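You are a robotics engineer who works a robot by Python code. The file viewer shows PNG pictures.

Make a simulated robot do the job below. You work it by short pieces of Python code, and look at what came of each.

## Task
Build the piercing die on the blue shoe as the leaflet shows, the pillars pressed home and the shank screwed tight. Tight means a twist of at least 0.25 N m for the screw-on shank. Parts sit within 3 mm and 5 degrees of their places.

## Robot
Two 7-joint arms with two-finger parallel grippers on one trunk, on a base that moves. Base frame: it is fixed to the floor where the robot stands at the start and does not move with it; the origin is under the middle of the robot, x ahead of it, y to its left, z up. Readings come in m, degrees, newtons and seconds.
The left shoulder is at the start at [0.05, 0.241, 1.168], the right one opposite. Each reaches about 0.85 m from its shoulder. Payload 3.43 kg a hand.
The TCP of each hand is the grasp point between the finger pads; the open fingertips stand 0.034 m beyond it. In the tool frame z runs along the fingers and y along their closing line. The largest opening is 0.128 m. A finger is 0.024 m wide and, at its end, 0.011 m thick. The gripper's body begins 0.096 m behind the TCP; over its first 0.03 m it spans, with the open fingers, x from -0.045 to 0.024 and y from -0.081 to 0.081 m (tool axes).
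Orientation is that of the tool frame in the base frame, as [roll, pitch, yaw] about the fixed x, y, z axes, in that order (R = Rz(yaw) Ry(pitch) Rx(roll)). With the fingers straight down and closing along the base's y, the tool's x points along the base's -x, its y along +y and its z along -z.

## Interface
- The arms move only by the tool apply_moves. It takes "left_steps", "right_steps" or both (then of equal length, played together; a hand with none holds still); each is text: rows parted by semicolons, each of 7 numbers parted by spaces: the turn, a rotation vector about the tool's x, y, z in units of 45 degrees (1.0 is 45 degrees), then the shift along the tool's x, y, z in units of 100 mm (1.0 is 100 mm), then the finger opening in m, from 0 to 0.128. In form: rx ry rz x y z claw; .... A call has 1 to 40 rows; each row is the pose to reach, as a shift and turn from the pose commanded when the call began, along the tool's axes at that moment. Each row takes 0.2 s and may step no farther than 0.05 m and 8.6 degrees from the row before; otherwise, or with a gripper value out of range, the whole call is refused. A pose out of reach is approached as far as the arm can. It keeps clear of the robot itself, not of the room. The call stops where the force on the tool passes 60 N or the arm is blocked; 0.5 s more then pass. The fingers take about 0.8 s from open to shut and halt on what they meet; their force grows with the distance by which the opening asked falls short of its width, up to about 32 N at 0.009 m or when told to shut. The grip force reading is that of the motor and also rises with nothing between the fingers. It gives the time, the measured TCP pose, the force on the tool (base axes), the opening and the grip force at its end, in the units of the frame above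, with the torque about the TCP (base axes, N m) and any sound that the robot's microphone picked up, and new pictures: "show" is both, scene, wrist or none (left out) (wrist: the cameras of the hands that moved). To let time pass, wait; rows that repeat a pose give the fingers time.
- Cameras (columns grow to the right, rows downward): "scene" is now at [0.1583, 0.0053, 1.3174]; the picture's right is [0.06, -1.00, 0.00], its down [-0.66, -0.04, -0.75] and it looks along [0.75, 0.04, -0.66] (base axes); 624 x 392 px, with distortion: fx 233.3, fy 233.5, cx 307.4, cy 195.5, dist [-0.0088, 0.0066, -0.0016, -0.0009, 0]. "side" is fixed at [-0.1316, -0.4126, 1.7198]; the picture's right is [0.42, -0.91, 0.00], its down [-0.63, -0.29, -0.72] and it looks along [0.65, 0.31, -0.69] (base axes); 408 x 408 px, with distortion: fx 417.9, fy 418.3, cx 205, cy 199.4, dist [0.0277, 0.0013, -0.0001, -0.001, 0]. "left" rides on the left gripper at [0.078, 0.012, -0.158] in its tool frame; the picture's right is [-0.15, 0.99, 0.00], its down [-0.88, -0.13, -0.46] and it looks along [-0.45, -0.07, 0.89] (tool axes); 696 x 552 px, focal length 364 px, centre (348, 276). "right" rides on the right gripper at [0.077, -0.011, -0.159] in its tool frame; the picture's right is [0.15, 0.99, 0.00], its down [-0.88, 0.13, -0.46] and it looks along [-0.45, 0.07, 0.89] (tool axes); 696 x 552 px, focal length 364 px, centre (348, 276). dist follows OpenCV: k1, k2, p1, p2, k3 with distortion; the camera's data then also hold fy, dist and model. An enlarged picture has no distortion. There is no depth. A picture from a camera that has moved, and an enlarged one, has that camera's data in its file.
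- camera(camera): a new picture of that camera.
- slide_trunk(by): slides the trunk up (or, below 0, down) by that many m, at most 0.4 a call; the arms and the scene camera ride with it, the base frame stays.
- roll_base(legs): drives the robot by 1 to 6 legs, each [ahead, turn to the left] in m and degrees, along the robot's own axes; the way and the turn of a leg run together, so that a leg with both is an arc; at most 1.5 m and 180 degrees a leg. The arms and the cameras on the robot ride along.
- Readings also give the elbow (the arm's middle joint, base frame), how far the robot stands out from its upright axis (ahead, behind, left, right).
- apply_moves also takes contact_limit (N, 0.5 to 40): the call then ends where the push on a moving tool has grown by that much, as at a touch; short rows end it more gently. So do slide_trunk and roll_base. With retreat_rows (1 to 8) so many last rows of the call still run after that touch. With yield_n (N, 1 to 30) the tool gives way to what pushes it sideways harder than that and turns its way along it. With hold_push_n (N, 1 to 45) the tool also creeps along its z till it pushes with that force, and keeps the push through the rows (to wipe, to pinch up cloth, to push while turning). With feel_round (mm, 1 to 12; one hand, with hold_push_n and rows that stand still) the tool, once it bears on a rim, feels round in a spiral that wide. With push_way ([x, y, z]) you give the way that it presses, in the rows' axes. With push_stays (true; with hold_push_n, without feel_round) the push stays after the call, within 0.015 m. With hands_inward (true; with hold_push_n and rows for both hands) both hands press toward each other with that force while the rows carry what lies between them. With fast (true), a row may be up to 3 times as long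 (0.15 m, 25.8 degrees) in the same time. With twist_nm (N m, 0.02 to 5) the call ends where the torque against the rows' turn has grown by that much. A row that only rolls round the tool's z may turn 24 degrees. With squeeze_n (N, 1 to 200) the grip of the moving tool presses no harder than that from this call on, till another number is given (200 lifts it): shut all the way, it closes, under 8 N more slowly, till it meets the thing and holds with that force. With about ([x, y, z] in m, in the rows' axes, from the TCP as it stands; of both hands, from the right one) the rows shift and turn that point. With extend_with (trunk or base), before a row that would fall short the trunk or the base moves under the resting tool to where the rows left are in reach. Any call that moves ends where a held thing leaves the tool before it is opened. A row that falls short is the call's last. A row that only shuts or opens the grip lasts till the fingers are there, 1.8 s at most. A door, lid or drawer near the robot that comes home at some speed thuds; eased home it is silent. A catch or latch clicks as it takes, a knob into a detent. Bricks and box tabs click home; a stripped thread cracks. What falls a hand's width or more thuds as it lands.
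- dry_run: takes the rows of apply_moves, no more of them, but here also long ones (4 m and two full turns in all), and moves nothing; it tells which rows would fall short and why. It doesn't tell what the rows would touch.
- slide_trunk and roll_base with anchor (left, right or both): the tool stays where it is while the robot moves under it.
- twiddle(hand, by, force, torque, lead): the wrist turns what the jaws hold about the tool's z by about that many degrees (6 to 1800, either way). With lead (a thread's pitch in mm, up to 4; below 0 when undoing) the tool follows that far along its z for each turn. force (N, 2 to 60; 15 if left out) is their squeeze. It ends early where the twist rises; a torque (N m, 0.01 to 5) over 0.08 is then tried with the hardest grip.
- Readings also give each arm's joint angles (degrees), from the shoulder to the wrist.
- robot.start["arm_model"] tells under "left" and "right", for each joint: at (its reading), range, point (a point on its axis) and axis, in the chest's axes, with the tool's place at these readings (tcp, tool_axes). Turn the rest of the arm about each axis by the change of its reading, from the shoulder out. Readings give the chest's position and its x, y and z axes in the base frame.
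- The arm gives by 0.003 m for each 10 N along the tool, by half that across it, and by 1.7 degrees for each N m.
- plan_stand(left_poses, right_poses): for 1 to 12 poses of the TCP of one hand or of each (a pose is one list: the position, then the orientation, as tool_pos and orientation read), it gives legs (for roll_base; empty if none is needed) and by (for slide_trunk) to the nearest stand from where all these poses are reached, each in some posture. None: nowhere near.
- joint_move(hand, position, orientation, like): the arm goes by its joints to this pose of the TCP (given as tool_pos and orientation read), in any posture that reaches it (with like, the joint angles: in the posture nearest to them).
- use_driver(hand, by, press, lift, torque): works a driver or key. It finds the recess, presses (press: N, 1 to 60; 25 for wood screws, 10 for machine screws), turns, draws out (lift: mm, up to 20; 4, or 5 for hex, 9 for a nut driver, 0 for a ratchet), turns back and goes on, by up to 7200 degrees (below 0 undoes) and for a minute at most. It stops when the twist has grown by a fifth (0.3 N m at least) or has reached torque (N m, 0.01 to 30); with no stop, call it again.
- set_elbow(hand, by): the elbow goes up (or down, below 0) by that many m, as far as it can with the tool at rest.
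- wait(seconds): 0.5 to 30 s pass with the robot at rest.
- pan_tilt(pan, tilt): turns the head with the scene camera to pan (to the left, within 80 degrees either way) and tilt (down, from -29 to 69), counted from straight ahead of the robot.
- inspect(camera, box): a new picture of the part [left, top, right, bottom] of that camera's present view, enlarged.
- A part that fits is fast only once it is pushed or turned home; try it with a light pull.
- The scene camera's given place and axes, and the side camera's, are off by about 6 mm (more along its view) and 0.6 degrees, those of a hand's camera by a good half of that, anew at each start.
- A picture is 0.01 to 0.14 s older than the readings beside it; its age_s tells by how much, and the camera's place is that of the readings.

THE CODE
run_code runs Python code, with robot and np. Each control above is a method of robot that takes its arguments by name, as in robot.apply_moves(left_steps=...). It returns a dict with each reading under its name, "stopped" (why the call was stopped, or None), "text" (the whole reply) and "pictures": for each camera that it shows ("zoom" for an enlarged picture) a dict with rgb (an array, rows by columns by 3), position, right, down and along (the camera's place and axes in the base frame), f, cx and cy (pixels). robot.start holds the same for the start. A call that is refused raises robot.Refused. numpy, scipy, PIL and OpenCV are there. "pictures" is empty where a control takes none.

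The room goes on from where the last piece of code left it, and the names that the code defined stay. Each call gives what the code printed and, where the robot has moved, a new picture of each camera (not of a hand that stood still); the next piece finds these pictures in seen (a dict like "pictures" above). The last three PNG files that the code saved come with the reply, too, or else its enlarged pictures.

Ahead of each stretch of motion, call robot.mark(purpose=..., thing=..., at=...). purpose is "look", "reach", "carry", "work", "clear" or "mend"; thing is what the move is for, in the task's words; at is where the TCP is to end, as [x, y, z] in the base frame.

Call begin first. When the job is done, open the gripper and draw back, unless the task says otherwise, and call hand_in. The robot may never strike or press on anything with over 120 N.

Request:
begin()

```text
The code runs in /workdir/runs/start0.
time: 0.0
left_tool_pos: [0.4234, 0.1236, 1.1384]
left_orientation: [-179.9, 0.1, -180.0]
left_ft_force: [0.2, -0.3, 0.4]
left_moment: [-0.01, -0.01, -0.01]
left_finger_gap: 0.128
left_grip_force: 0.0
left_joint angles: [108.2, 29.9, -75.6, 94.9, -71.0, 111.2, -109.4]
left_elbow: [0.3146, 0.378, 1.2613]
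right_tool_pos: [0.2799, -0.5457, 1.1048]
right_orientation: [-180.0, 0.1, 179.8]
right_ft_force: [-0.6, 1.0, 1.7]
right_moment: [0.0, 0.02, -0.01]
right_finger_gap: 0.128
right_grip_force: 0.1
right_joint angles: [23.0, 132.2, -28.7, 101.1, 127.7, -83.9, -9.9]
right_elbow: [-0.0128, -0.4774, 1.3588]
trunk travel left (down, up): [-0.34, 0.061]
robot x, y, heading: [0.0009, 0.001, -0.1]
stands out: [0.468, 0.28, 0.446, 0.626]
chest position: [0.0001, 0.0, 1.1689]
chest axes: [[1.0, 0.0, 0.0], [0.0, 1.0, 0.0], [0.0, 0.0, 1.0]]
head pan, tilt: [3.4, 41.4]
at 0 s; pictures: scene, right, left, side
```

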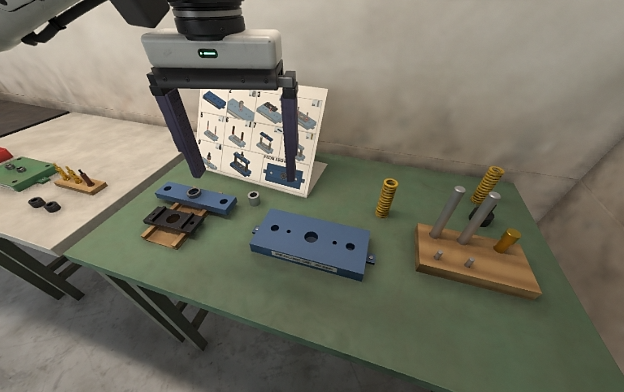

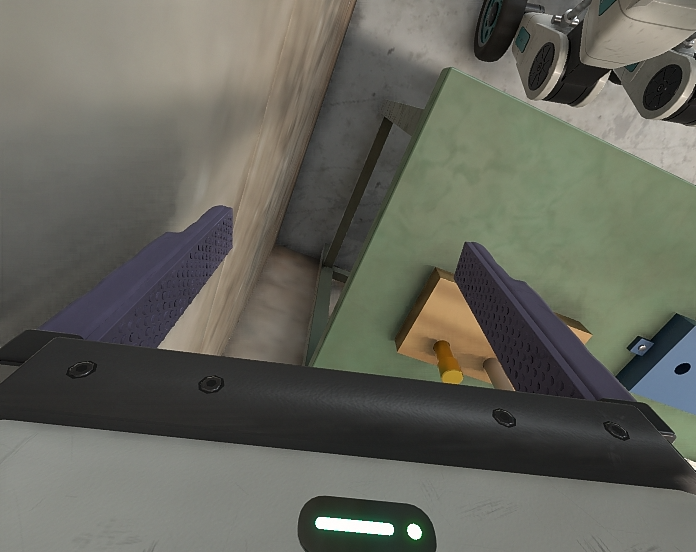

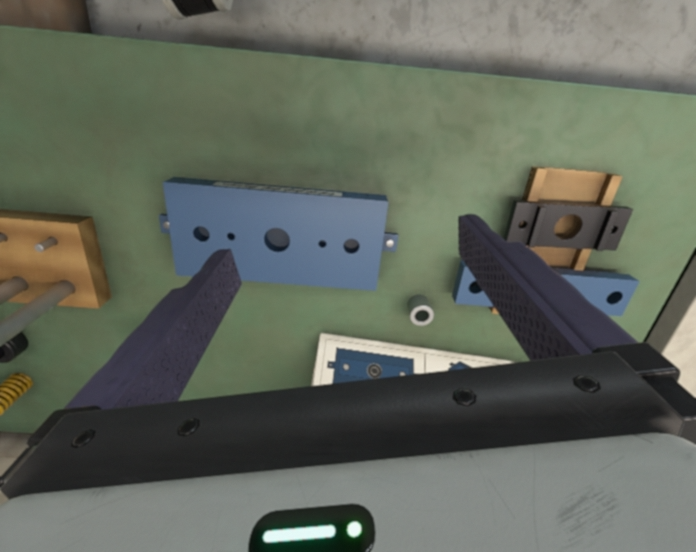

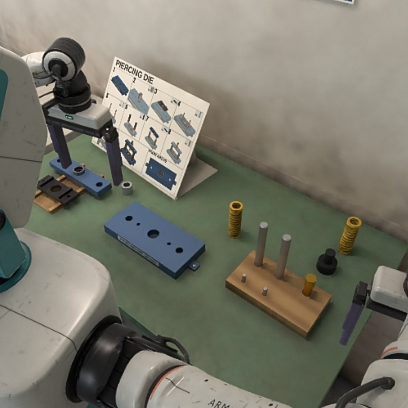

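```python
r1=robot.inspect(camera="side", box=[85,50,225,200])
r2=robot.inspect(camera="scene", box=[190,80,335,200])
print(r1['text']); print(r2['text'])
print(robot.start.keys())
print(r1['pictures']['zoom'].keys(), r1['pictures']['zoom']['rgb'].shape)
```

```text
2.73 times; it has an f, cx and cy of its own
3.24 times; it has an f, cx and cy of its own
dict_keys(['stopped', 'text', 'time', 'left_tool_pos', 'left_orientation', 'left_ft_force', 'left_moment', 'left_finger_gap', 'left_grip_force', 'left_joint angles', 'left_elbow', 'right_tool_pos', 'right_orientation', 'right_ft_force', 'right_moment', 'right_finger_gap', 'right_grip_force', 'right_joint angles', 'right_elbow', 'trunk travel left (down, up)', 'robot x, y, heading', 'stands out', 'chest position', 'chest axes', 'head pan, tilt', 'pictures', 'arm_model'])
dict_keys(['position', 'right', 'down', 'along', 'f', 'cx', 'cy', 'age_s', 'rgb']) (408, 408, 3)
at 0 s; pictures: 002_zoom.png, 003_zoom.png
```

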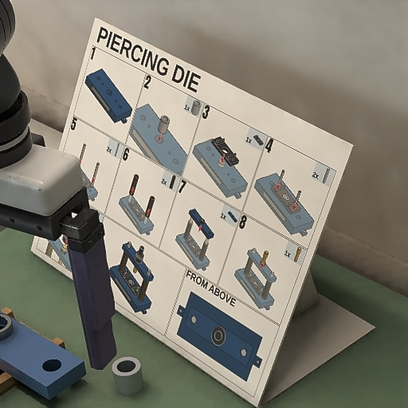

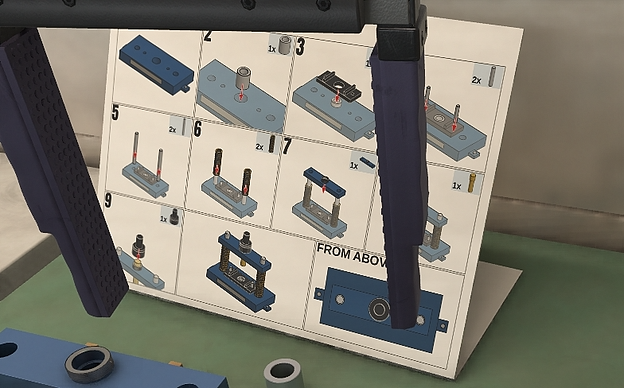

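```python
from PIL import Image
import cv2
def zoom(cam,box):
    return robot.inspect(camera=cam, box=box)['pictures']['zoom']
def save(name,ims,cols=None,scale=1):
    ims=[i['rgb'] if isinstance(i,dict) else i for i in ims]
    cols=cols or len(ims)
    h=max(i.shape[0] for i in ims); w=max(i.shape[1] for i in ims)
    rows=(len(ims)+cols-1)//cols
    M=np.zeros((rows*h,cols*w,3),np.uint8)
    for k,i in enumerate(ims):
        M[(k//cols)*h:(k//cols)*h+i.shape[0],(k%cols)*w:(k%cols)*w+i.shape[1]]=i
    if scale!=1: M=cv2.resize(M,None,fx=scale,fy=scale,interpolation=cv2.INTER_CUBIC)
    Image.fromarray(M).save(name)
a=[zoom('scene',b) for b in ([198,85,262,125],[250,88,314,128],[195,115,259,155],[245,118,309,158])]
save('a.png',a,2)
b=[zoom('scene',b) for b in ([195,143,259,183],[250,152,314,192])]
save('b.png',b,2)
c=[zoom('side',b) for b in ([125,72,175,122],[160,95,210,145],[135,120,185,170],[140,150,190,200],[100,125,150,175],[155,130,195,170])]
save('c.png',c,3)
```

```text
at 0 s; pictures: a.png, b.png, c.png
```

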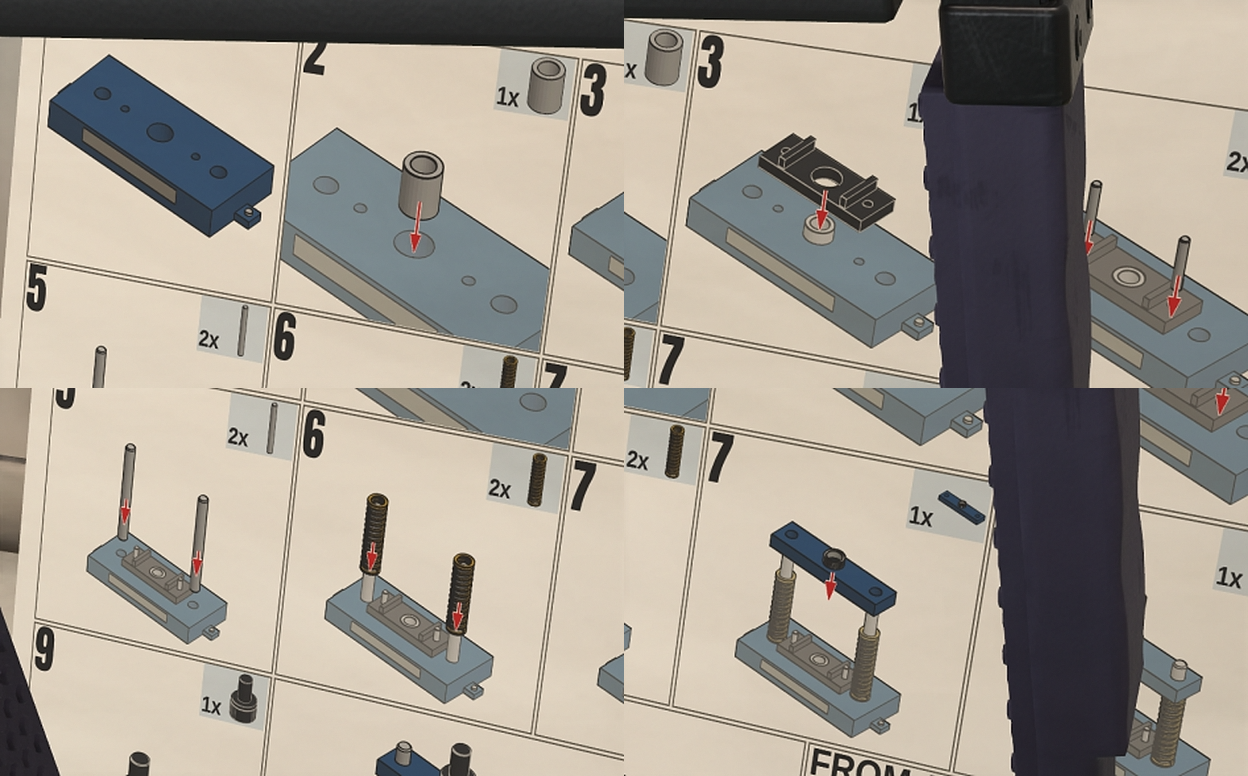

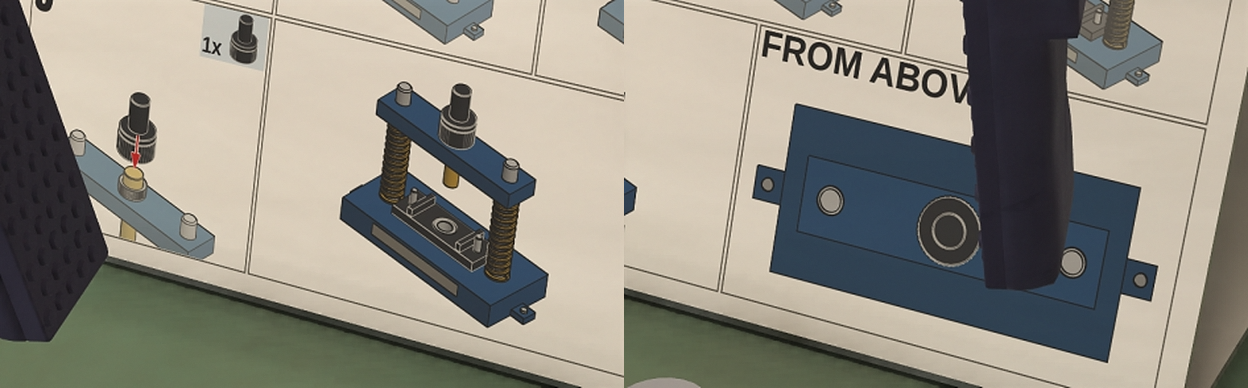

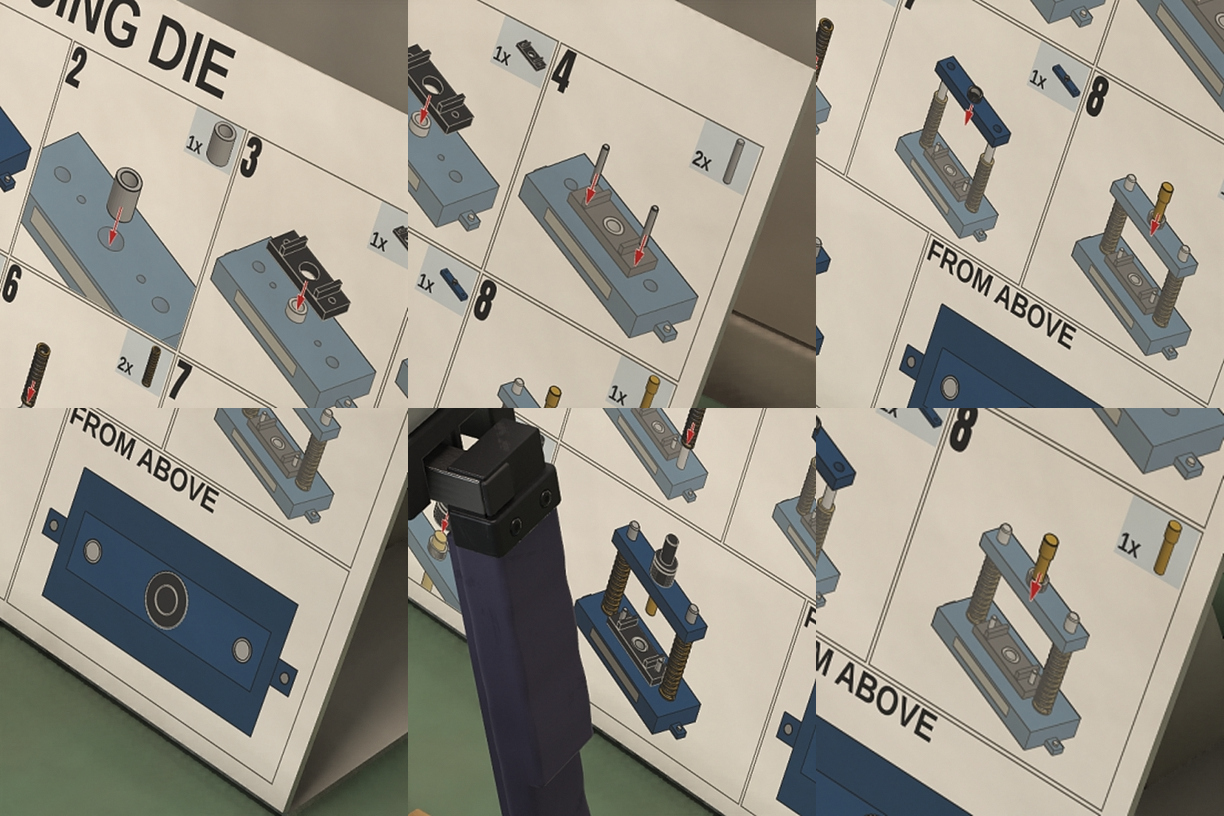

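```python
Z={}
Z['s_shoe']=zoom('scene',[240,195,384,285])
Z['s_left']=zoom('scene',[135,170,269,254])
Z['s_rack']=zoom('scene',[405,205,555,300])
Z['s_back']=zoom('scene',[365,155,520,252])
save('a.png',[Z[k] for k in ('s_shoe','s_left','s_rack','s_back')],2)
Z['d_shoe']=zoom('side',[98,185,213,300])
Z['d_left']=zoom('side',[28,135,138,245])
Z['d_rack']=zoom('side',[220,220,340,340])
Z['d_back']=zoom('side',[300,210,370,280])
save('b.png',[Z[k] for k in ('d_shoe','d_left','d_rack','d_back')],2,1.5)
Z['l_shoe']=zoom('left',[150,135,410,341])
Z['l_left']=zoom('left',[440,160,650,326])
Z['l_rack']=zoom('left',[0,200,270,414])
Z['l_bush']=zoom('left',[370,270,486,362])
save('c.png',[Z[k] for k in ('l_shoe','l_left','l_rack','l_bush')],2)
for k in Z: print(k,Z[k]['rgb'].shape,Z[k]['f'],Z[k]['cx'],Z[k]['cy'])
print({k:v for k,v in robot.start['pictures']['scene'].items() if k!='rgb'})
print({k:v for k,v in Z['s_shoe'].items() if k!='rgb'})
print(robot.start['arm_model'])
```

```text
s_shoe (388, 624, 3) 1003.1 291.6 2.0
s_left (388, 624, 3) 1075.7 798.5 117.2
s_rack (388, 624, 3) 946.8 -391.5 -39.0
s_back (388, 624, 3) 928.7 -228.5 161.1
d_shoe (408, 408, 3) 1485.2 379.4 51.1
d_left (408, 408, 3) 1553.5 655.2 238.7
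d_rack (408, 408, 3) 1423.6 -51.1 -69.6
d_back (408, 408, 3) 2443.5 -554.2 -62.0
l_shoe (552, 696, 3) 975.2 530.0 377.7
l_left (552, 696, 3) 1207.4 -304.9 385.4
l_rack (552, 696, 3) 939.1 897.1 196.1
l_bush (552, 696, 3) 2185.9 -132.0 36.0
{'position': array([0.1583, 0.0053, 1.3174]), 'right': array([ 0.06  , -0.9982,  0.    ]), 'down': array([-0.6606, -0.0397, -0.7497]), 'along': array([ 0.7483,  0.045 , -0.6618]), 'f': 233.3, 'cx': 307.4, 'cy': 195.5, 'fy': 233.5, 'dist': array([-0.0088,  0.0066, -0.0016, -0.0009,  0.    ]), 'model': 'radial', 'age_s': 0.016}
{'position': array([0.1583, 0.0053, 1.3174]), 'right': array([ 0.06  , -0.9982,  0.    ]), 'down': array([-0.6606, -0.0397, -0.7497]), 'along': array([ 0.7483,  0.045 , -0.6618]), 'f': 1003.1, 'cx': 291.6, 'cy': 2.0, 'age_s': 0.016}
{'left': {'at': [108.19, 29.94, -75.63, 94.94, -71.03, 111.2, -109.36], 'range': [[-66.0, 170.0], [-23.0, 147.0], [-147.0, 147.0], [2.0, 144.0], [-164.0, 164.0], [-115.0, 115.0], [-172.0, 172.0]], 'point': [[0.05, 0.1768, 0.0], [0.05, 0.2412, 0.0], [0.1266, 0.2876, 0.0252], [0.3128, 0.3791, 0.0916], [0.3596, 0.3032, 0.1324], [0.4228, 0.1238, 0.2062], [0.4228, 0.1238, 0.1512]], 'axis': [[0.0, -1.0, 0.0], [-0.3122, 0.0, 0.95], [-0.8233, -0.4991, -0.2705], [0.4201, -0.2151, -0.8816], [-0.3096, 0.8793, -0.362], [0.9433, 0.332, -0.0002], [0.0001, 0.0004, 1.0]], 'slides': [False, False, False, False, False, False, False], 'tcp': [0.4228, 0.1237, -0.0298], 'tool_axes': [[-1.0, -0.0006, 0.0001], [-0.0006, 1.0, -0.0004], [-0.0001, -0.0004, -1.0]]}, 'right': {'at': [23.01, 132.16, -28.73, 101.12, 127.75, -83.93, -9.89], 'range': [[-66.0, 170.0], [-23.0, 147.0], [-147.0, 147.0], [2.0, 144.0], [-164.0, 164.0], [-115.0, 115.0], [-172.0, 172.0]], 'point': [[0.05, -0.1767, 0.0], [0.05, -0.2411, 0.0],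 [0.0256, -0.3101, 0.0575], [-0.0124, -0.4774, 0.1918], [0.0801, -0.5099, 0.194], [0.2799, -0.5453, 0.1726], [0.2799, -0.5453, 0.1176]], 'axis': [[0.0, -1.0, 0.0], [-0.9205, 0.0, -0.3908], [-0.2623, -0.7413, 0.6178], [0.1883, 0.5886, 0.7862], [0.9792, -0.1736, -0.1046], [-0.1745, -0.9847, 0.0003], [0.001, -0.0005, -1.0]], 'slides': [False, False, False, False, False, False, False], 'tcp': [0.2801, -0.5454, -0.0634], 'tool_axes': [[-1.0, 0.0028, -0.001], [0.0028, 1.0, -0.0005], [0.001, -0.0005, -1.0]]}}
at 0 s; pictures: a.png, b.png, c.png
```

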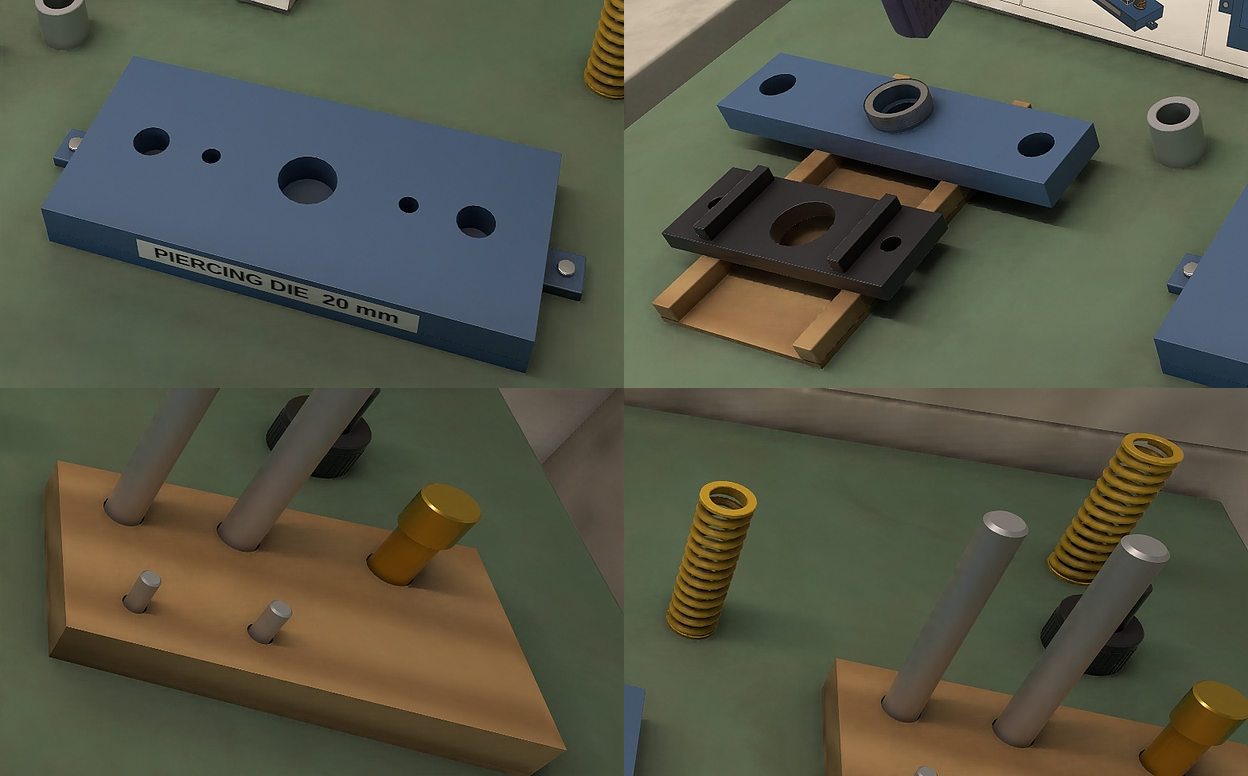

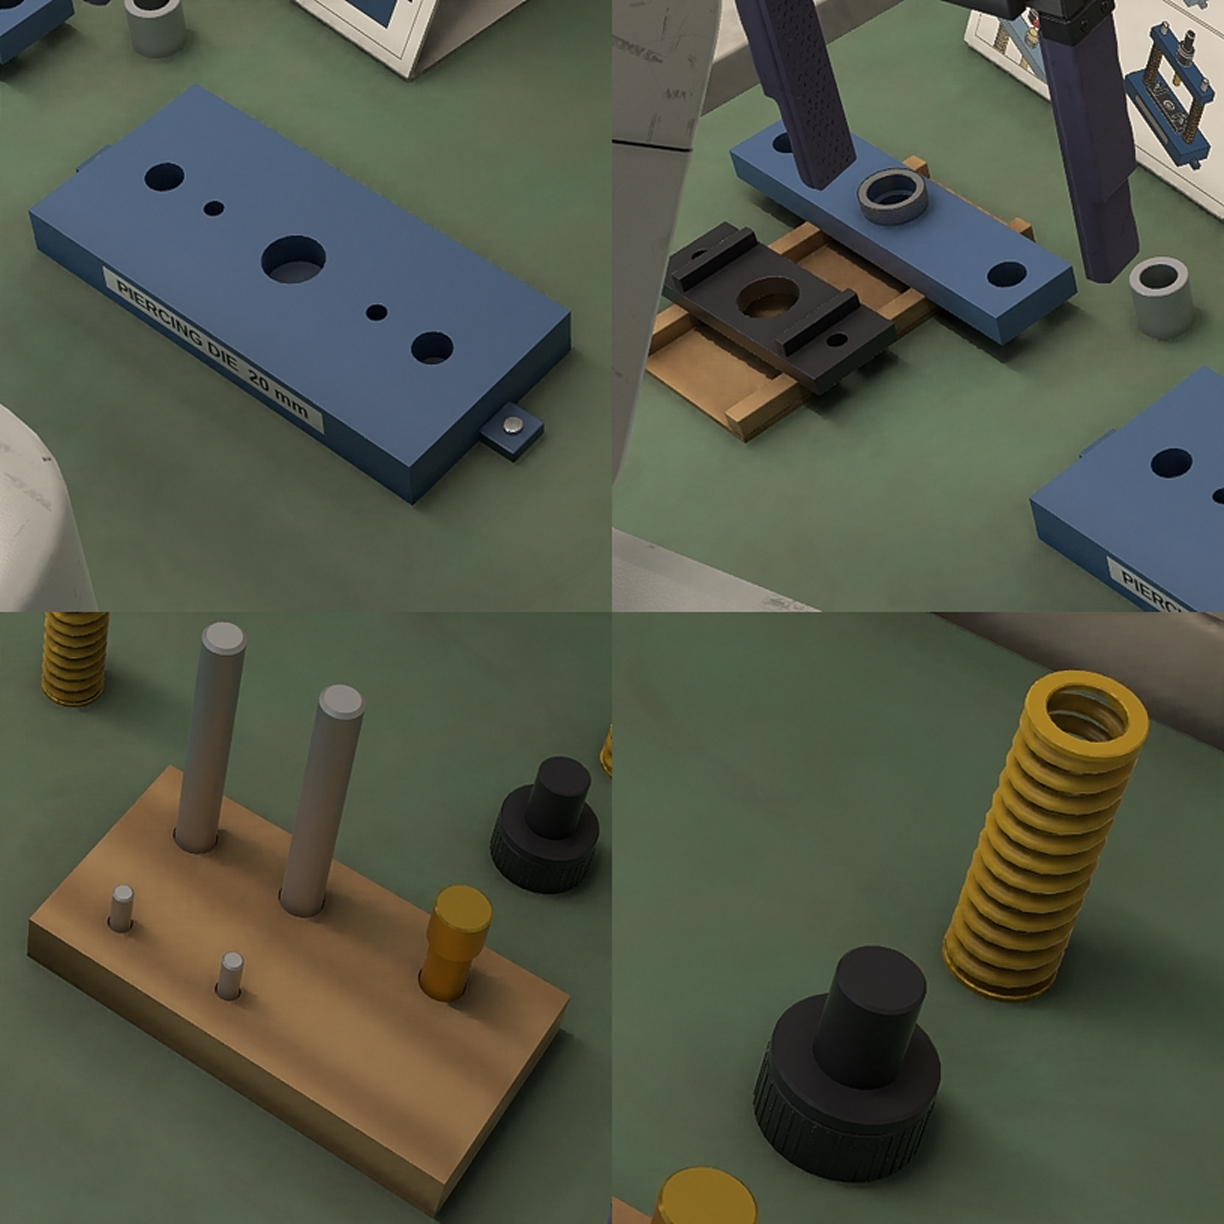

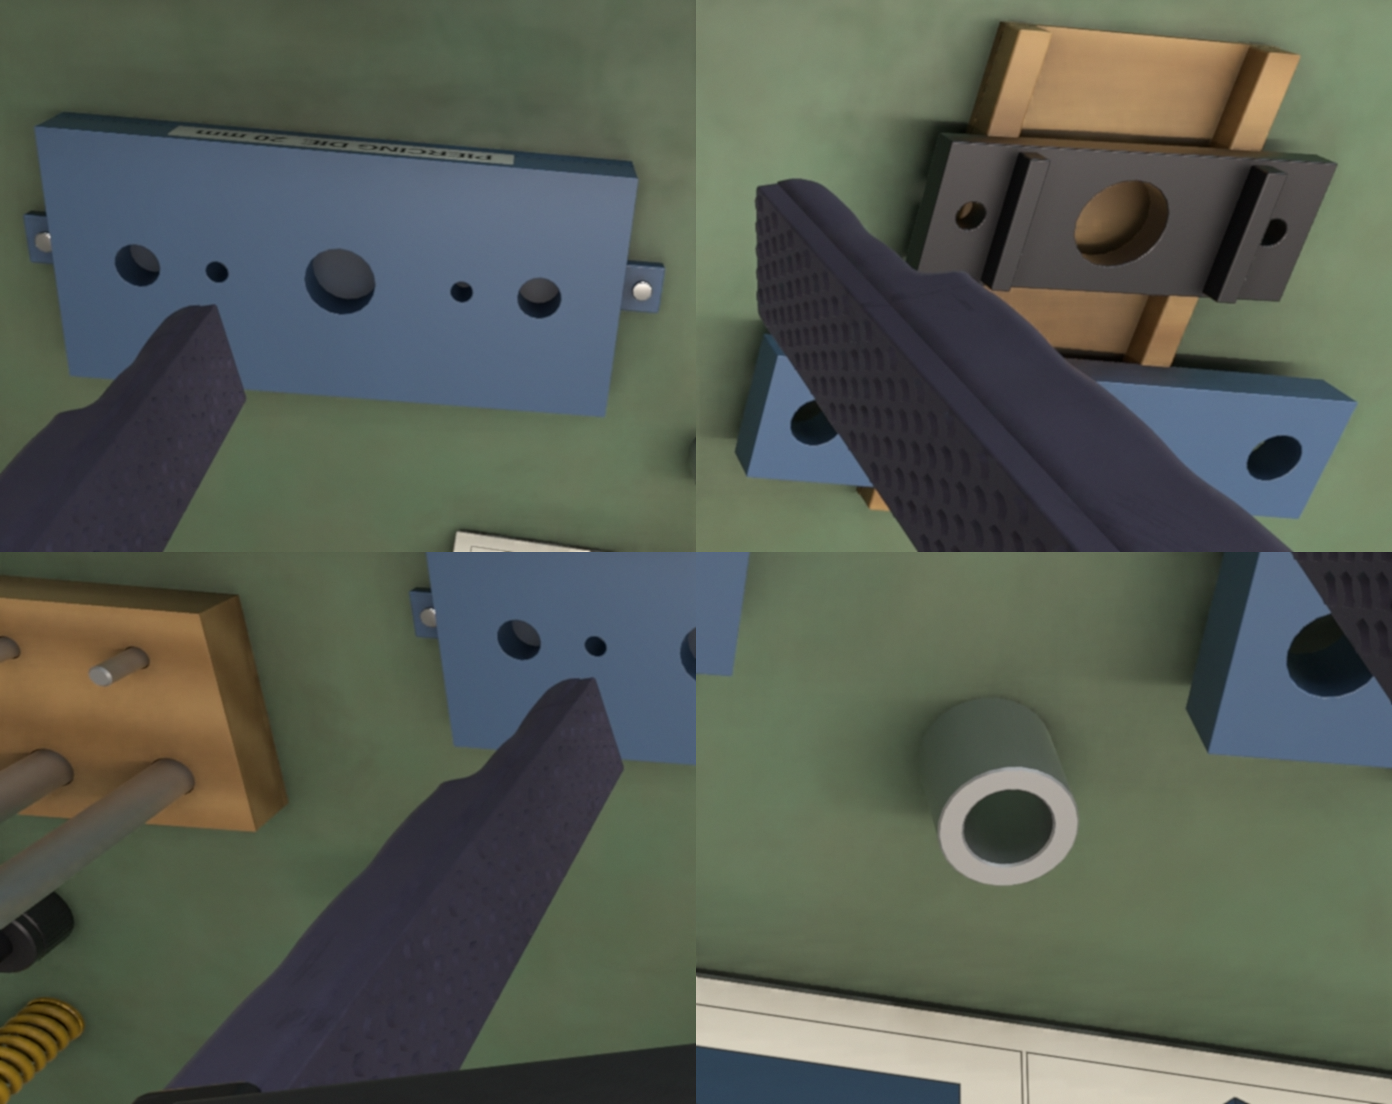

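```python
from scipy.spatial.transform import Rotation as Rot
from scipy.optimize import least_squares
np.set_printoptions(precision=4,suppress=True,linewidth=160)
def camR(p):
    R=np.array([p['right'],p['down'],p['along']],float).T
    u,s,vt=np.linalg.svd(R); return u@vt
def ray(p,u,v):
    d=camR(p)@np.array([(u-p['cx'])/p['f'],(v-p['cy'])/p['f'],1.0]); return np.array(p['position'],float),d/np.linalg.norm(d)
def tri(rs):
    A=np.zeros((3,3));b=np.zeros(3)
    for o,d in rs:
        M=np.eye(3)-np.outer(d,d);A+=M;b+=M@o
    x=np.linalg.solve(A,b)
    return x,[round(1000*np.linalg.norm(np.cross(x-o,d)),1) for o,d in rs]
obs={
'hPL':[('s_shoe',151,141),('d_shoe',164.5/1.5,177/1.5),('l_shoe',539,297.5)],
'hDL':[('s_shoe',211,156),('d_shoe',214/1.5,208.5/1.5),('l_shoe',461.5,291.5)],
'hC':[('s_shoe',307.5,180),('d_shoe',293.5/1.5,259.5/1.5),('l_shoe',340,281)],
'hDR':[('s_shoe',408.5,205),('d_shoe',376.5/1.5,312.5/1.5),('l_shoe',217,271.5)],
'hPR':[('s_shoe',476,221.5),('d_shoe',432/1.5,348/1.5),('l_shoe',137.5,265)],
'cBL':[('s_shoe',134,56.5),('d_shoe',195/1.5,84/1.5),('l_shoe',605,416)],
'cBR':[('s_shoe',561,153),('d_shoe',570/1.5,314/1.5),('l_shoe',71,375)],
'cFR':[('s_shoe',533,341),('d_shoe',410/1.5,467/1.5),('l_shoe',37,126)],
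'cFL':[('s_shoe',41.5,209),('d_shoe',28/1.5,212/1.5),('l_shoe',637,177)],
'cFRb':[('s_shoe',526,372),('d_shoe',412/1.5,504/1.5),('l_shoe',62,113)],
'cFLb':[('s_shoe',50,240),('d_shoe',37/1.5,247/1.5),('l_shoe',632,161)],
'bush':[('s_left',1174-624,113),('d_left',(1160-612)/1.5,275/1.5),('l_bush',1008-696,826-552)],
'topR':[('s_left',1036-624,145),('d_left',(1007-612)/1.5,274/1.5)],
'topL':[('s_left',778-624,84),('l_left',1274-696,457)],
'topC':[('s_left',898-624,99),('d_left',(893-612)/1.5,189/1.5)],
'plC':[('s_left',803-624,223),('d_left',(767-612)/1.5,298/1.5),('l_left',1121-696,223)],
'plR':[('s_left',890-624,244),('d_left',(837-612)/1.5,340/1.5),('l_left',970-696,215)],
'pil1':[('s_back',1005-624,522-388),('d_rack',224/1.5,(636-612)/1.5)],
'pil2':[('s_back',1145-624,546-388),('d_rack',342/1.5,(700-612)/1.5)],
'dow1':[('s_rack',150,577-388),('d_rack',123/1.5,(892-612)/1.5),('l_rack',100,675-552)],
'dow2':[('s_rack',281,607-388),('d_rack',232/1.5,(960-612)/1.5)],
'punch':[('s_rack',450,504-388),('d_rack',463/1.5,(909-612)/1.5)],
'spr2':[('s_back',1153-624,449-388),('d_back',(1087-612)/1.5,(712-612)/1.5)],
'rFL':[('s_rack',67,627-388),('d_rack',29/1.5,(919-612)/1.5),('l_rack',201,614-552)],
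'rBL':[('s_rack',58,461-388),('d_rack',170/1.5,(765-612)/1.5),('l_rack',254,830-552)],
'rFR':[('s_rack',566,749-388),('d_rack',443/1.5,(1185-612)/1.5)],
'rBR':[('s_rack',477,548-388),('d_rack',570/1.5,(997-612)/1.5)],
}
P0={}
for k,v in obs.items():
    x,e=tri([ray(Z[n],u,w) for n,u,w in v]); P0[k]=x; print(k,x,e)
Z['r_a']=zoom('right',[370,240,600,422]); Z['r_b']=zoom('right',[560,300,696,408])
save('a.png',[Z['r_a'],Z['r_b']])
```

```text
hPL [0.5098 0.1114 0.8881] [np.float64(11.4), np.float64(11.5), np.float64(4.5)]
hDL [0.5024 0.0772 0.8867] [np.float64(11.3), np.float64(11.3), np.float64(4.4)]
hC [0.4902 0.0236 0.8853] [np.float64(11.2), np.float64(10.9), np.float64(4.2)]
hDR [ 0.4779 -0.0302  0.8844] [np.float64(10.9), np.float64(10.7), np.float64(4.1)]
hPR [ 0.4698 -0.065   0.8838] [np.float64(10.8), np.float64(10.6), np.float64(4.0)]
cBL [0.5729 0.1327 0.8912] [np.float64(11.5), np.float64(11.2), np.float64(5.9)]
cBR [ 0.5186 -0.1153  0.8833] [np.float64(11.1), np.float64(11.0), np.float64(4.6)]
cFR [ 0.405  -0.0876  0.8807] [np.float64(10.8), np.float64(10.4), np.float64(3.2)]
cFL [0.4621 0.1617 0.8853] [np.float64(12.1), np.float64(12.5), np.float64(3.6)]
cFRb [ 0.4044 -0.0883  0.8532] [np.float64(10.8), np.float64(11.2), np.float64(3.2)]
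cFLb [0.4628 0.1622 0.857 ] [np.float64(12.1), np.float64(12.3), np.float64(3.5)]
bush [0.6152 0.1865 0.8987] [np.float64(11.1), np.float64(10.3), np.float64(6.6)]
topR [0.5169 0.208  0.9663] [np.float64(5.6), np.float64(5.6)]
topL [0.6124 0.4126 0.9207] [np.float64(6.4), np.float64(6.4)]
topC [0.5071 0.2587 1.005 ] [np.float64(2.3), np.float64(2.3)]
plC [0.5184 0.3636 0.8954] [np.float64(12.4), np.float64(14.2), np.float64(4.7)]
plR [0.5097 0.313  0.892 ] [np.float64(11.9), np.float64(13.2), np.float64(4.3)]
pil1 [ 0.5051 -0.2612  1.0342] [np.float64(6.6), np.float64(6.6)]
pil2 [ 0.4929 -0.319   1.0327] [np.float64(6.8), np.float64(6.8)]
dow1 [ 0.4522 -0.2475  0.9059] [np.float64(9.9), np.float64(9.1), np.float64(3.8)]
dow2 [ 0.432  -0.305   0.9144] [np.float64(8.6), np.float64(8.6)]
punch [ 0.4769 -0.3922  0.946 ] [np.float64(7.3), np.float64(7.3)]
spr2 [ 0.6644 -0.4452  0.9722] [np.float64(5.7), np.float64(5.7)]
rFL [ 0.4368 -0.2085  0.8813] [np.float64(10.2), np.float64(9.8), np.float64(4.1)]
rBL [ 0.5505 -0.236   0.8841] [np.float64(9.8), np.float64(9.1), np.float64(4.6)]
rFR [ 0.3811 -0.4206  0.8877] [np.float64(8.8), np.float64(8.8)]
rBR [ 0.4937 -0.4474  0.8909] [np.float64(8.1), np.float64(8.1)]
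at 0 s; pictures: a.png
```

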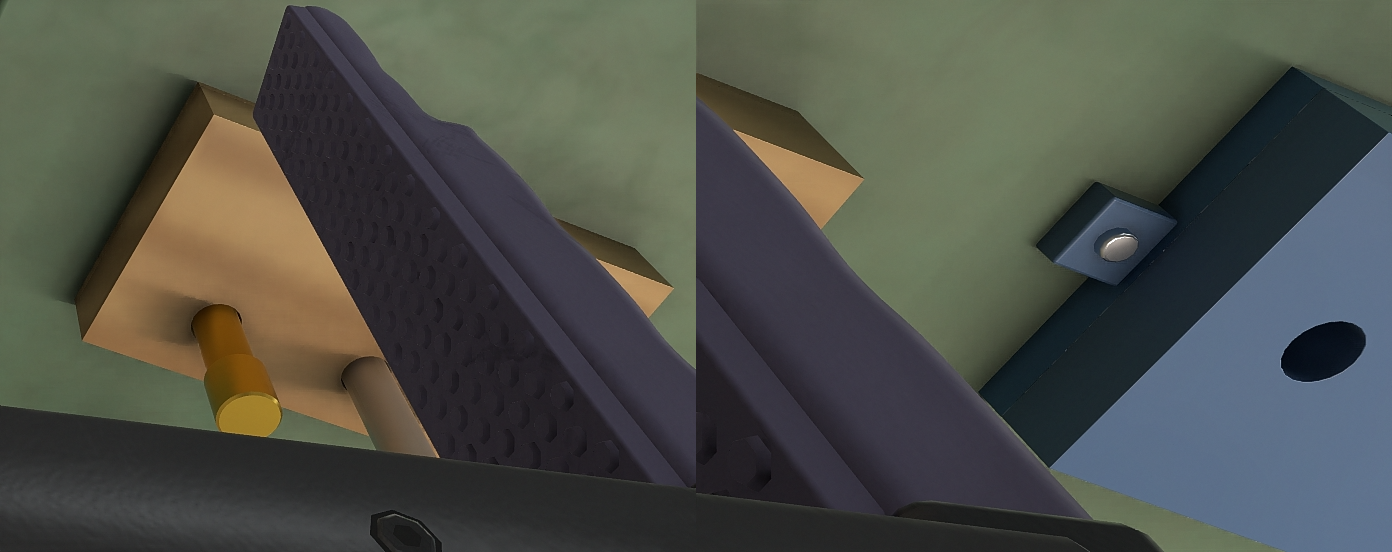

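```python
Z['l_f1']=zoom('left',[165,225,281,317]); Z['l_f2']=zoom('left',[425,195,541,287])
Z['r_f1']=zoom('right',[160,185,276,277]); Z['r_f2']=zoom('right',[425,220,541,312])
save('a.png',[Z[k] for k in ('l_f1','l_f2','r_f1','r_f2')],2)
Z['s_f1']=zoom('scene',[170,150,234,190]); Z['s_f2']=zoom('scene',[260,152,324,192])
save('b.png',[Z[k] for k in ('s_f1','s_f2')],2)
Z['d_f1']=zoom('side',[45,140,85,180]); Z['d_f2']=zoom('side',[98,158,138,198]); Z['d_f3']=zoom('side',[328,312,368,352])
save('c.png',[Z[k] for k in ('d_f1','d_f2','d_f3')],3)
print({k:v for k,v in robot.start['pictures']['left'].items() if k!='rgb'})
print({k:v for k,v in robot.start['pictures']['right'].items() if k!='rgb'})
print(robot.start['left_tool_pos'],robot.start['left_orientation'])
```

```text
{'position': array([0.3444, 0.1361, 1.2973]), 'right': array([ 0.1463,  0.9892, -0.0001]), 'down': array([ 0.8805, -0.1302,  0.4558]), 'along': array([ 0.4509, -0.0667, -0.8901]), 'f': 364.3, 'cx': 348.0, 'cy': 276.0, 'age_s': 0.017}
{'position': array([ 0.2018, -0.5574,  1.2634]), 'right': array([-0.1445,  0.9895, -0.0009]), 'down': array([0.8804, 0.129 , 0.4563]), 'along': array([ 0.4516,  0.0651, -0.8899]), 'f': 364.3, 'cx': 348.0, 'cy': 276.0, 'age_s': 0.029}
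[0.4234, 0.1236, 1.1384] [-179.9, 0.1, -180.0]
at 0 s; pictures: a.png, b.png, c.png
```

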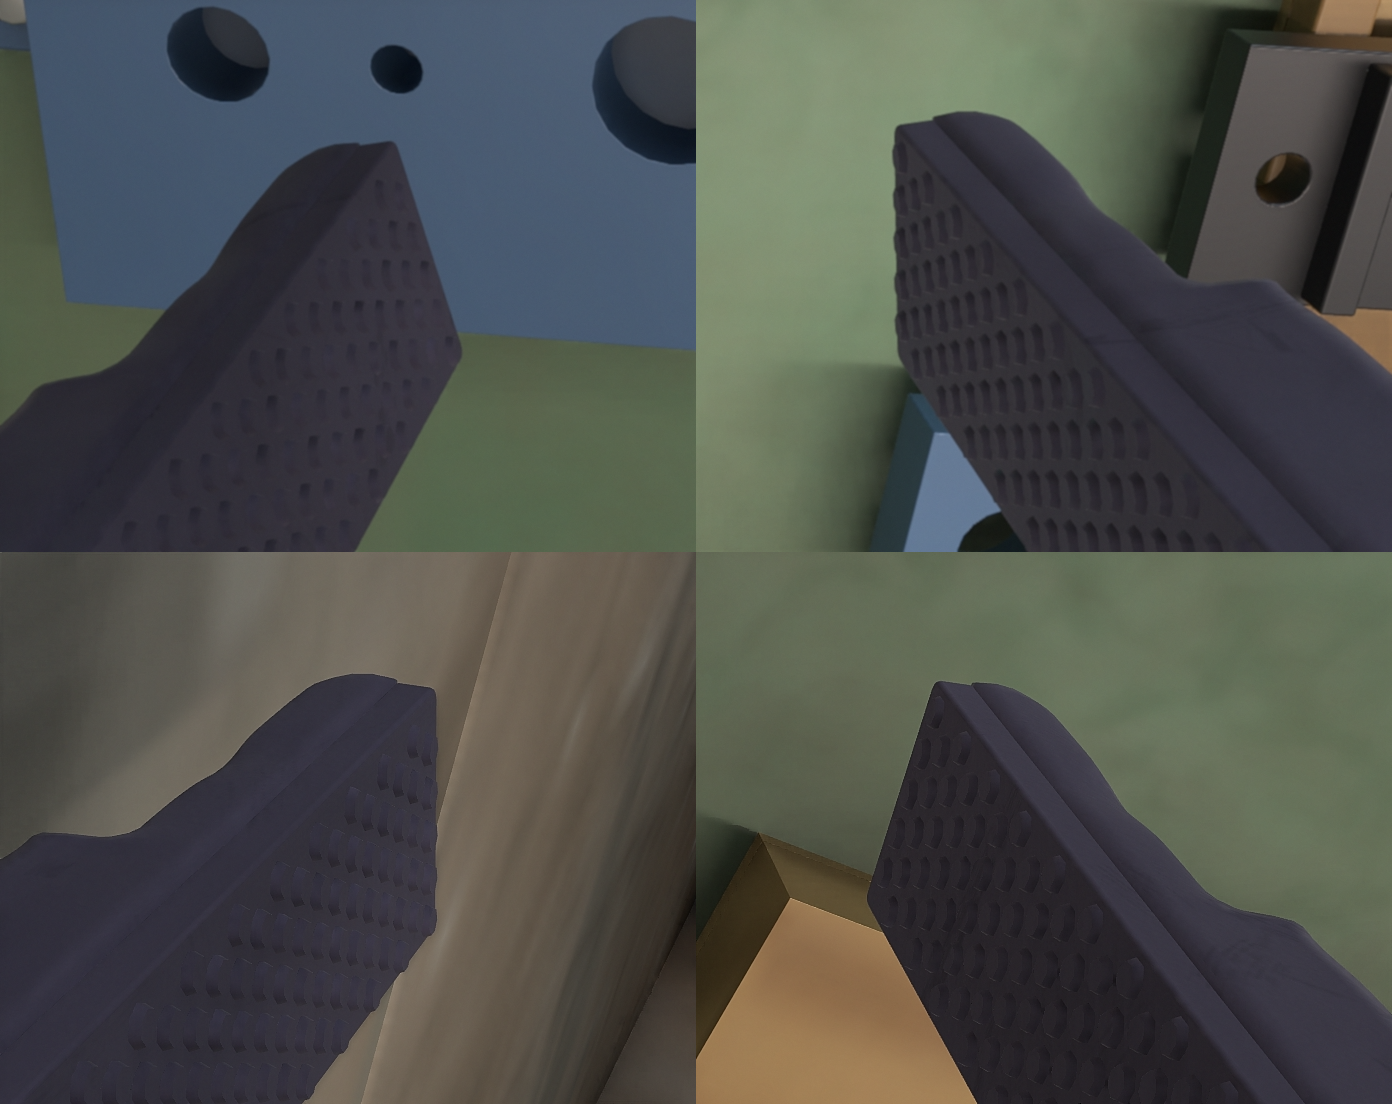

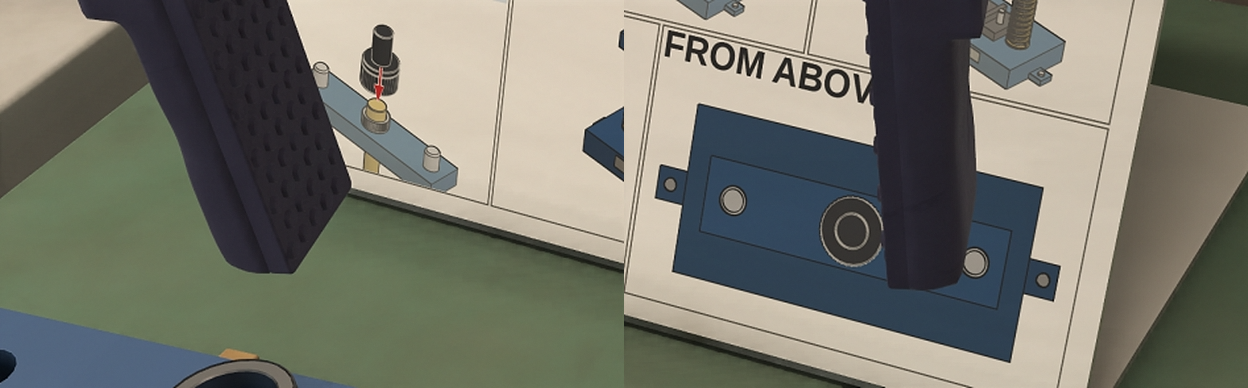

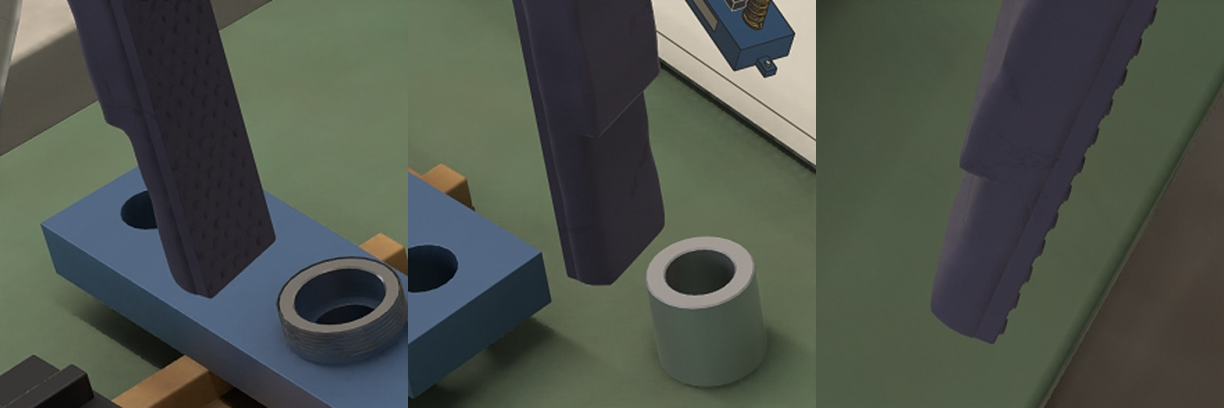

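```python
lib = r'''
import numpy as np, cv2
from scipy.spatial.transform import Rotation as Rot
from scipy.optimize import least_squares
from scipy.ndimage import map_coordinates, gaussian_filter
PAR={}   # name -> [value, prior mean, prior sigma]
OBS=[]   # (label, cam, pic, uv, fn, sigma_px)
EXTRA=[]
def par(n,v,s=1.0,m=None): PAR[n]=[float(v),float(v if m is None else m),s]
def V(): return {k:v[0] for k,v in PAR.items()}
def pose(cam,p,q=None):
    q=q or V()
    if '_R' not in p: p['_R']=camR(p)
    R=p['_R']
    t=np.array([q[cam+'_t%d'%i] for i in range(3)]); w=np.array([q[cam+'_w%d'%i] for i in range(3)])
    return np.array(p['position'],float)+R@t, R@cv2.Rodrigues(w)[0]
def proj(cam,p,X,q=None):
    o,R=pose(cam,p,q); Y=(np.asarray(X,float)-o)@R
    return np.stack([p['cx']+p['f']*Y[...,0]/Y[...,2],p['cy']+p['f']*Y[...,1]/Y[...,2]],-1)
def cray(cam,p,u,v,q=None):
    o,R=pose(cam,p,q); d=R@np.array([(u-p['cx'])/p['f'],(v-p['cy'])/p['f'],1.0]); return o,d/np.linalg.norm(d)
def onz(cam,p,u,v,z,q=None):
    o,d=cray(cam,p,u,v,q); return o+d*(z-o[2])/d[2]
def solve(show=True,thr=2.0):
    names=list(PAR); x0=np.array([PAR[n][0] for n in names]); m=np.array([PAR[n][1] for n in names]); s=np.array([PAR[n][2] for n in names])
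    def res(x):
        q=dict(zip(names,x)); r=[(x-m)/s]
        for lab,cam,p,uv,fn,sg in OBS: r.append((proj(cam,p,fn(q),q)-uv)/sg)
        for e in EXTRA: r.append(np.atleast_1d(e(q)))
        return np.concatenate(r)
    S=least_squares(res,x0,x_scale=np.minimum(s,0.01),loss='soft_l1',f_scale=2.0)
    sd=np.sqrt(np.diag(np.linalg.inv(S.jac.T@S.jac)))
    for n,x in zip(names,S.x): PAR[n][0]=x
    q=V()
    if show:
        for lab,cam,p,uv,fn,sg in OBS:
            e=proj(cam,p,fn(q),q)-uv
            if np.abs(e).max()>thr*sg: print('res',lab,cam,e)
        print('cost',S.cost,len(OBS))
    return dict(zip(names,sd))
def toolR(o): return Rot.from_euler('xyz',o,degrees=True).as_matrix()
def pt(n,q=None):
    q=q or V(); return np.array([q[n+'_x'],q[n+'_y'],q[n+'_z']])
def newpt(n,x,s=1.0):
    for a,v in zip('xyz',x): par(n+'_'+a,v,s)
def frame(n,a,b,dz,q):
    c,s=np.cos(q[n+'_a']),np.sin(q[n+'_a'])
    return np.array([q[n+'_x']+c*a-s*b,q[n+'_y']+s*a+c*b,q[n+'_z']+dz])
'''
open('lib.py','w').write(lib); exec(lib)
CN={'s':'scene','d':'side','l':'left','r':'right'}
for c in CN.values():
    k=1 if c in('scene','side') else 0.55
    for i in range(3):
        par(c+'_t%d'%i,0,k*(0.004 if i<2 else 0.007)); par(c+'_w%d'%i,0,k*np.radians(0.5))
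par('fw',0.012,0.0005);par('fg',0.0005,0.0007);par('ft',0.034,0.0005)
def add(lab,n,u,v,fn,sg=1.0): OBS.append((lab+'@'+n,CN[n[0]],Z[n],np.array([u,v],float),fn,sg))
def fing(st,h,sx,sy):
    R=toolR(st[h+'_orientation']); t=np.array(st[h+'_tool_pos']); g=st[h+'_finger_gap']
    return lambda q: t+R@np.array([sx*q['fw'],sy*(g/2+q['fg']),q['ft']])
S0=robot.start
for n,u,v,h,sx,sy in [('l_f1',395,141,'left',1,-1),('l_f1',463,355,'left',-1,-1),('l_f2',200,125,'left',1,1),('l_f2',203,358,'left',-1,1),
  ('r_f1',436,136,'right',1,-1),('r_f1',436,380,'right',-1,-1),('r_f2',240,129,'right',1,1),('r_f2',170,349,'right',-1,1),
  ('s_f1',292,275,'left',1,1),('s_f1',353,188,'left',-1,1),('s_f2',264,289,'left',1,-1),
  ('d_f1',210,299,'left',1,1),('d_f1',276,240,'left',-1,1),('d_f2',160,278,'left',1,-1),('d_f3',178,345,'right',1,1)]:
    add('f',n,u,v,fing(S0,h,sx,sy),2.5)
newpt('shoe',[0.49,0.023,0.885]);par('shoe_a',-0.22)
for n,v in dict(sP=0.09,sD=0.055,sL=0.127,sW=0.057,sH=0.028,rL=0.11,rW=0.058,rH=0.03).items(): par(n,v)
newpt('rack',[0.465,-0.33,0.885]);par('rack_a',-0.24)
par('tab',0.855)
FN={'hPL':lambda q:frame('shoe',0,q['sP'],0,q),'hPR':lambda q:frame('shoe',0,-q['sP'],0,q),
'hDL':lambda q:frame('shoe',0,q['sD'],0,q),'hDR':lambda q:frame('shoe',0,-q['sD'],0,q),'hC':lambda q:frame('shoe',0,0,0,q),
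'cBL':lambda q:frame('shoe',q['sW'],q['sL'],0,q),'cBR':lambda q:frame('shoe',q['sW'],-q['sL'],0,q),
'cFL':lambda q:frame('shoe',-q['sW'],q['sL'],0,q),'cFR':lambda q:frame('shoe',-q['sW'],-q['sL'],0,q),
'cFLb':lambda q:frame('shoe',-q['sW'],q['sL'],q['tab']-q['shoe_z'],q),'cFRb':lambda q:frame('shoe',-q['sW'],-q['sL'],q['tab']-q['shoe_z'],q),
'rFL':lambda q:frame('rack',-q['rW'],q['rL'],0,q),'rFR':lambda q:frame('rack',-q['rW'],-q['rL'],0,q),
'rBL':lambda q:frame('rack',q['rW'],q['rL'],0,q),'rBR':lambda q:frame('rack',q['rW'],-q['rL'],0,q),
'rFLb':lambda q:frame('rack',-q['rW'],q['rL'],q['tab']-q['rack_z'],q),'rFRb':lambda q:frame('rack',-q['rW'],-q['rL'],q['tab']-q['rack_z'],q),
'rBLb':lambda q:frame('rack',q['rW'],q['rL'],q['tab']-q['rack_z'],q),'rBRb':lambda q:frame('rack',q['rW'],-q['rL'],q['tab']-q['rack_z'],q)}
obs['rFR'].append(('r_a',214,115)); obs['rBR'].append(('r_a',83,341)); obs['rFL']+= [('r_a',673,287),('r_b',864-696,178)]
obs['rFRb']=[('r_a',198,82)]; obs['rBRb']=[('r_a',75,303)]; obs['rFLb']=[('r_b',798-696,111),('l_rack',239,595-552),('s_rack',49,655-388),('d_rack',28/1.5,(956-612)/1.5)]
obs['rBLb']=[('l_rack',287,803-552)]
obs['punch'].append(('r_a',248,415)); obs['hPR'].append(('r_b',1323-696,351)); obs['cFRb'].append(('r_b',1293-696,67)); obs['cBR'].append(('r_b',1051-696,468))
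for k,v in obs.items():
    if k not in FN:
        newpt(k,P0[k]); FN[k]=(lambda kk:(lambda q:pt(kk,q)))(k)
    for n,u,w in v: add(k,n,u,w,FN[k],1.0 if Z[n]['f']<1600 else 1.5)
sd=solve()
q=V()
for k in PAR:
    if k.split('_')[0] in CN.values(): print(k,round(q[k]*1000,1),round(sd[k]*1000,1),end=' | ')
print()
for k in PAR:
    if k.split('_')[0] not in CN.values(): print(k,round(q[k],4),round(sd[k]*1000,1),end=' | ')
```

```text
res cBR@d_shoe side [ 0.1404 -2.2475]
res cFRb@l_shoe left [ 2.1734 -0.8612]
cost 33.63543878157993 101
scene_t0 -5.9 0.7 | scene_w0 -8.4 2.4 | scene_t1 7.1 1.0 | scene_w1 -7.2 1.5 | scene_t2 -5.9 0.8 | scene_w2 -1.0 0.8 | side_t0 0.0 1.6 | side_w0 2.5 2.0 | side_t1 -1.8 1.8 | side_w1 4.1 1.6 | side_t2 4.2 0.8 | side_w2 4.3 1.1 | left_t0 1.3 0.4 | left_w0 4.1 2.3 | left_t1 -1.6 0.6 | left_w1 -2.8 1.8 | left_t2 -2.8 0.8 | left_w2 2.5 1.0 | right_t0 1.1 0.4 | right_w0 6.4 2.2 | right_t1 1.5 0.5 | right_w1 -3.3 1.5 | right_t2 0.9 0.8 | right_w2 0.2 1.1 | 
fw 0.0118 0.1 | fg 0.0009 0.2 | ft 0.034 0.5 | shoe_x 0.4902 0.7 | shoe_y 0.0263 0.4 | shoe_z 0.8789 1.0 | shoe_a -0.2361 1.3 | sP 0.092 0.3 | sD 0.0561 0.2 | sL 0.1297 0.2 | sW 0.0598 0.2 | sH 0.028 1000.0 | rL 0.1099 0.2 | rW 0.0598 0.2 | rH 0.03 1000.0 | rack_x 0.466 0.8 | rack_y -0.3282 0.3 | rack_z 0.8788 1.0 | rack_a -0.2381 1.5 | tab 0.85 1.0 | bush_x 0.6268 1.7 | bush_y 0.1959 0.8 | bush_z 0.8805 2.0 | topR_x 0.5914 3.8 | topR_y 0.2689 2.7 | topR_z 0.8833 4.0 | topL_x 0.6313 3.0 | topL_y 0.445 3.1 | topL_z 0.8872 3.5 | topC_x 0.6146 5.1 | topC_y 0.3587 4.3 | topC_z 0.8941 5.1 | plC_x 0.5264 1.5 | plC_y 0.3787 1.8 | plC_z 0.8788 2.3 | plR_x 0.5153 1.3 | plR_y 0.3244 1.4 | plR_z 0.8782 2.1 | pil1_x 0.5137 1.1 | pil1_y -0.262 0.6 | pil1_z 1.0218 1.2 | pil2_x 0.4995 1.1 | pil2_y -0.3204 0.6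 | pil2_z 1.0219 1.2 | dow1_x 0.4496 0.9 | dow1_y -0.2463 0.6 | dow1_z 0.9031 1.2 | dow2_x 0.4356 1.0 | dow2_y -0.3048 0.6 | dow2_z 0.9032 1.4 | punch_x 0.4814 0.8 | punch_y -0.3938 0.4 | punch_z 0.9346 1.0 | spr2_x 0.6763 1.6 | spr2_y -0.4491 0.8 | spr2_z 0.9575 1.7 |
at 0 s; pictures: none, as the robot has not moved
```

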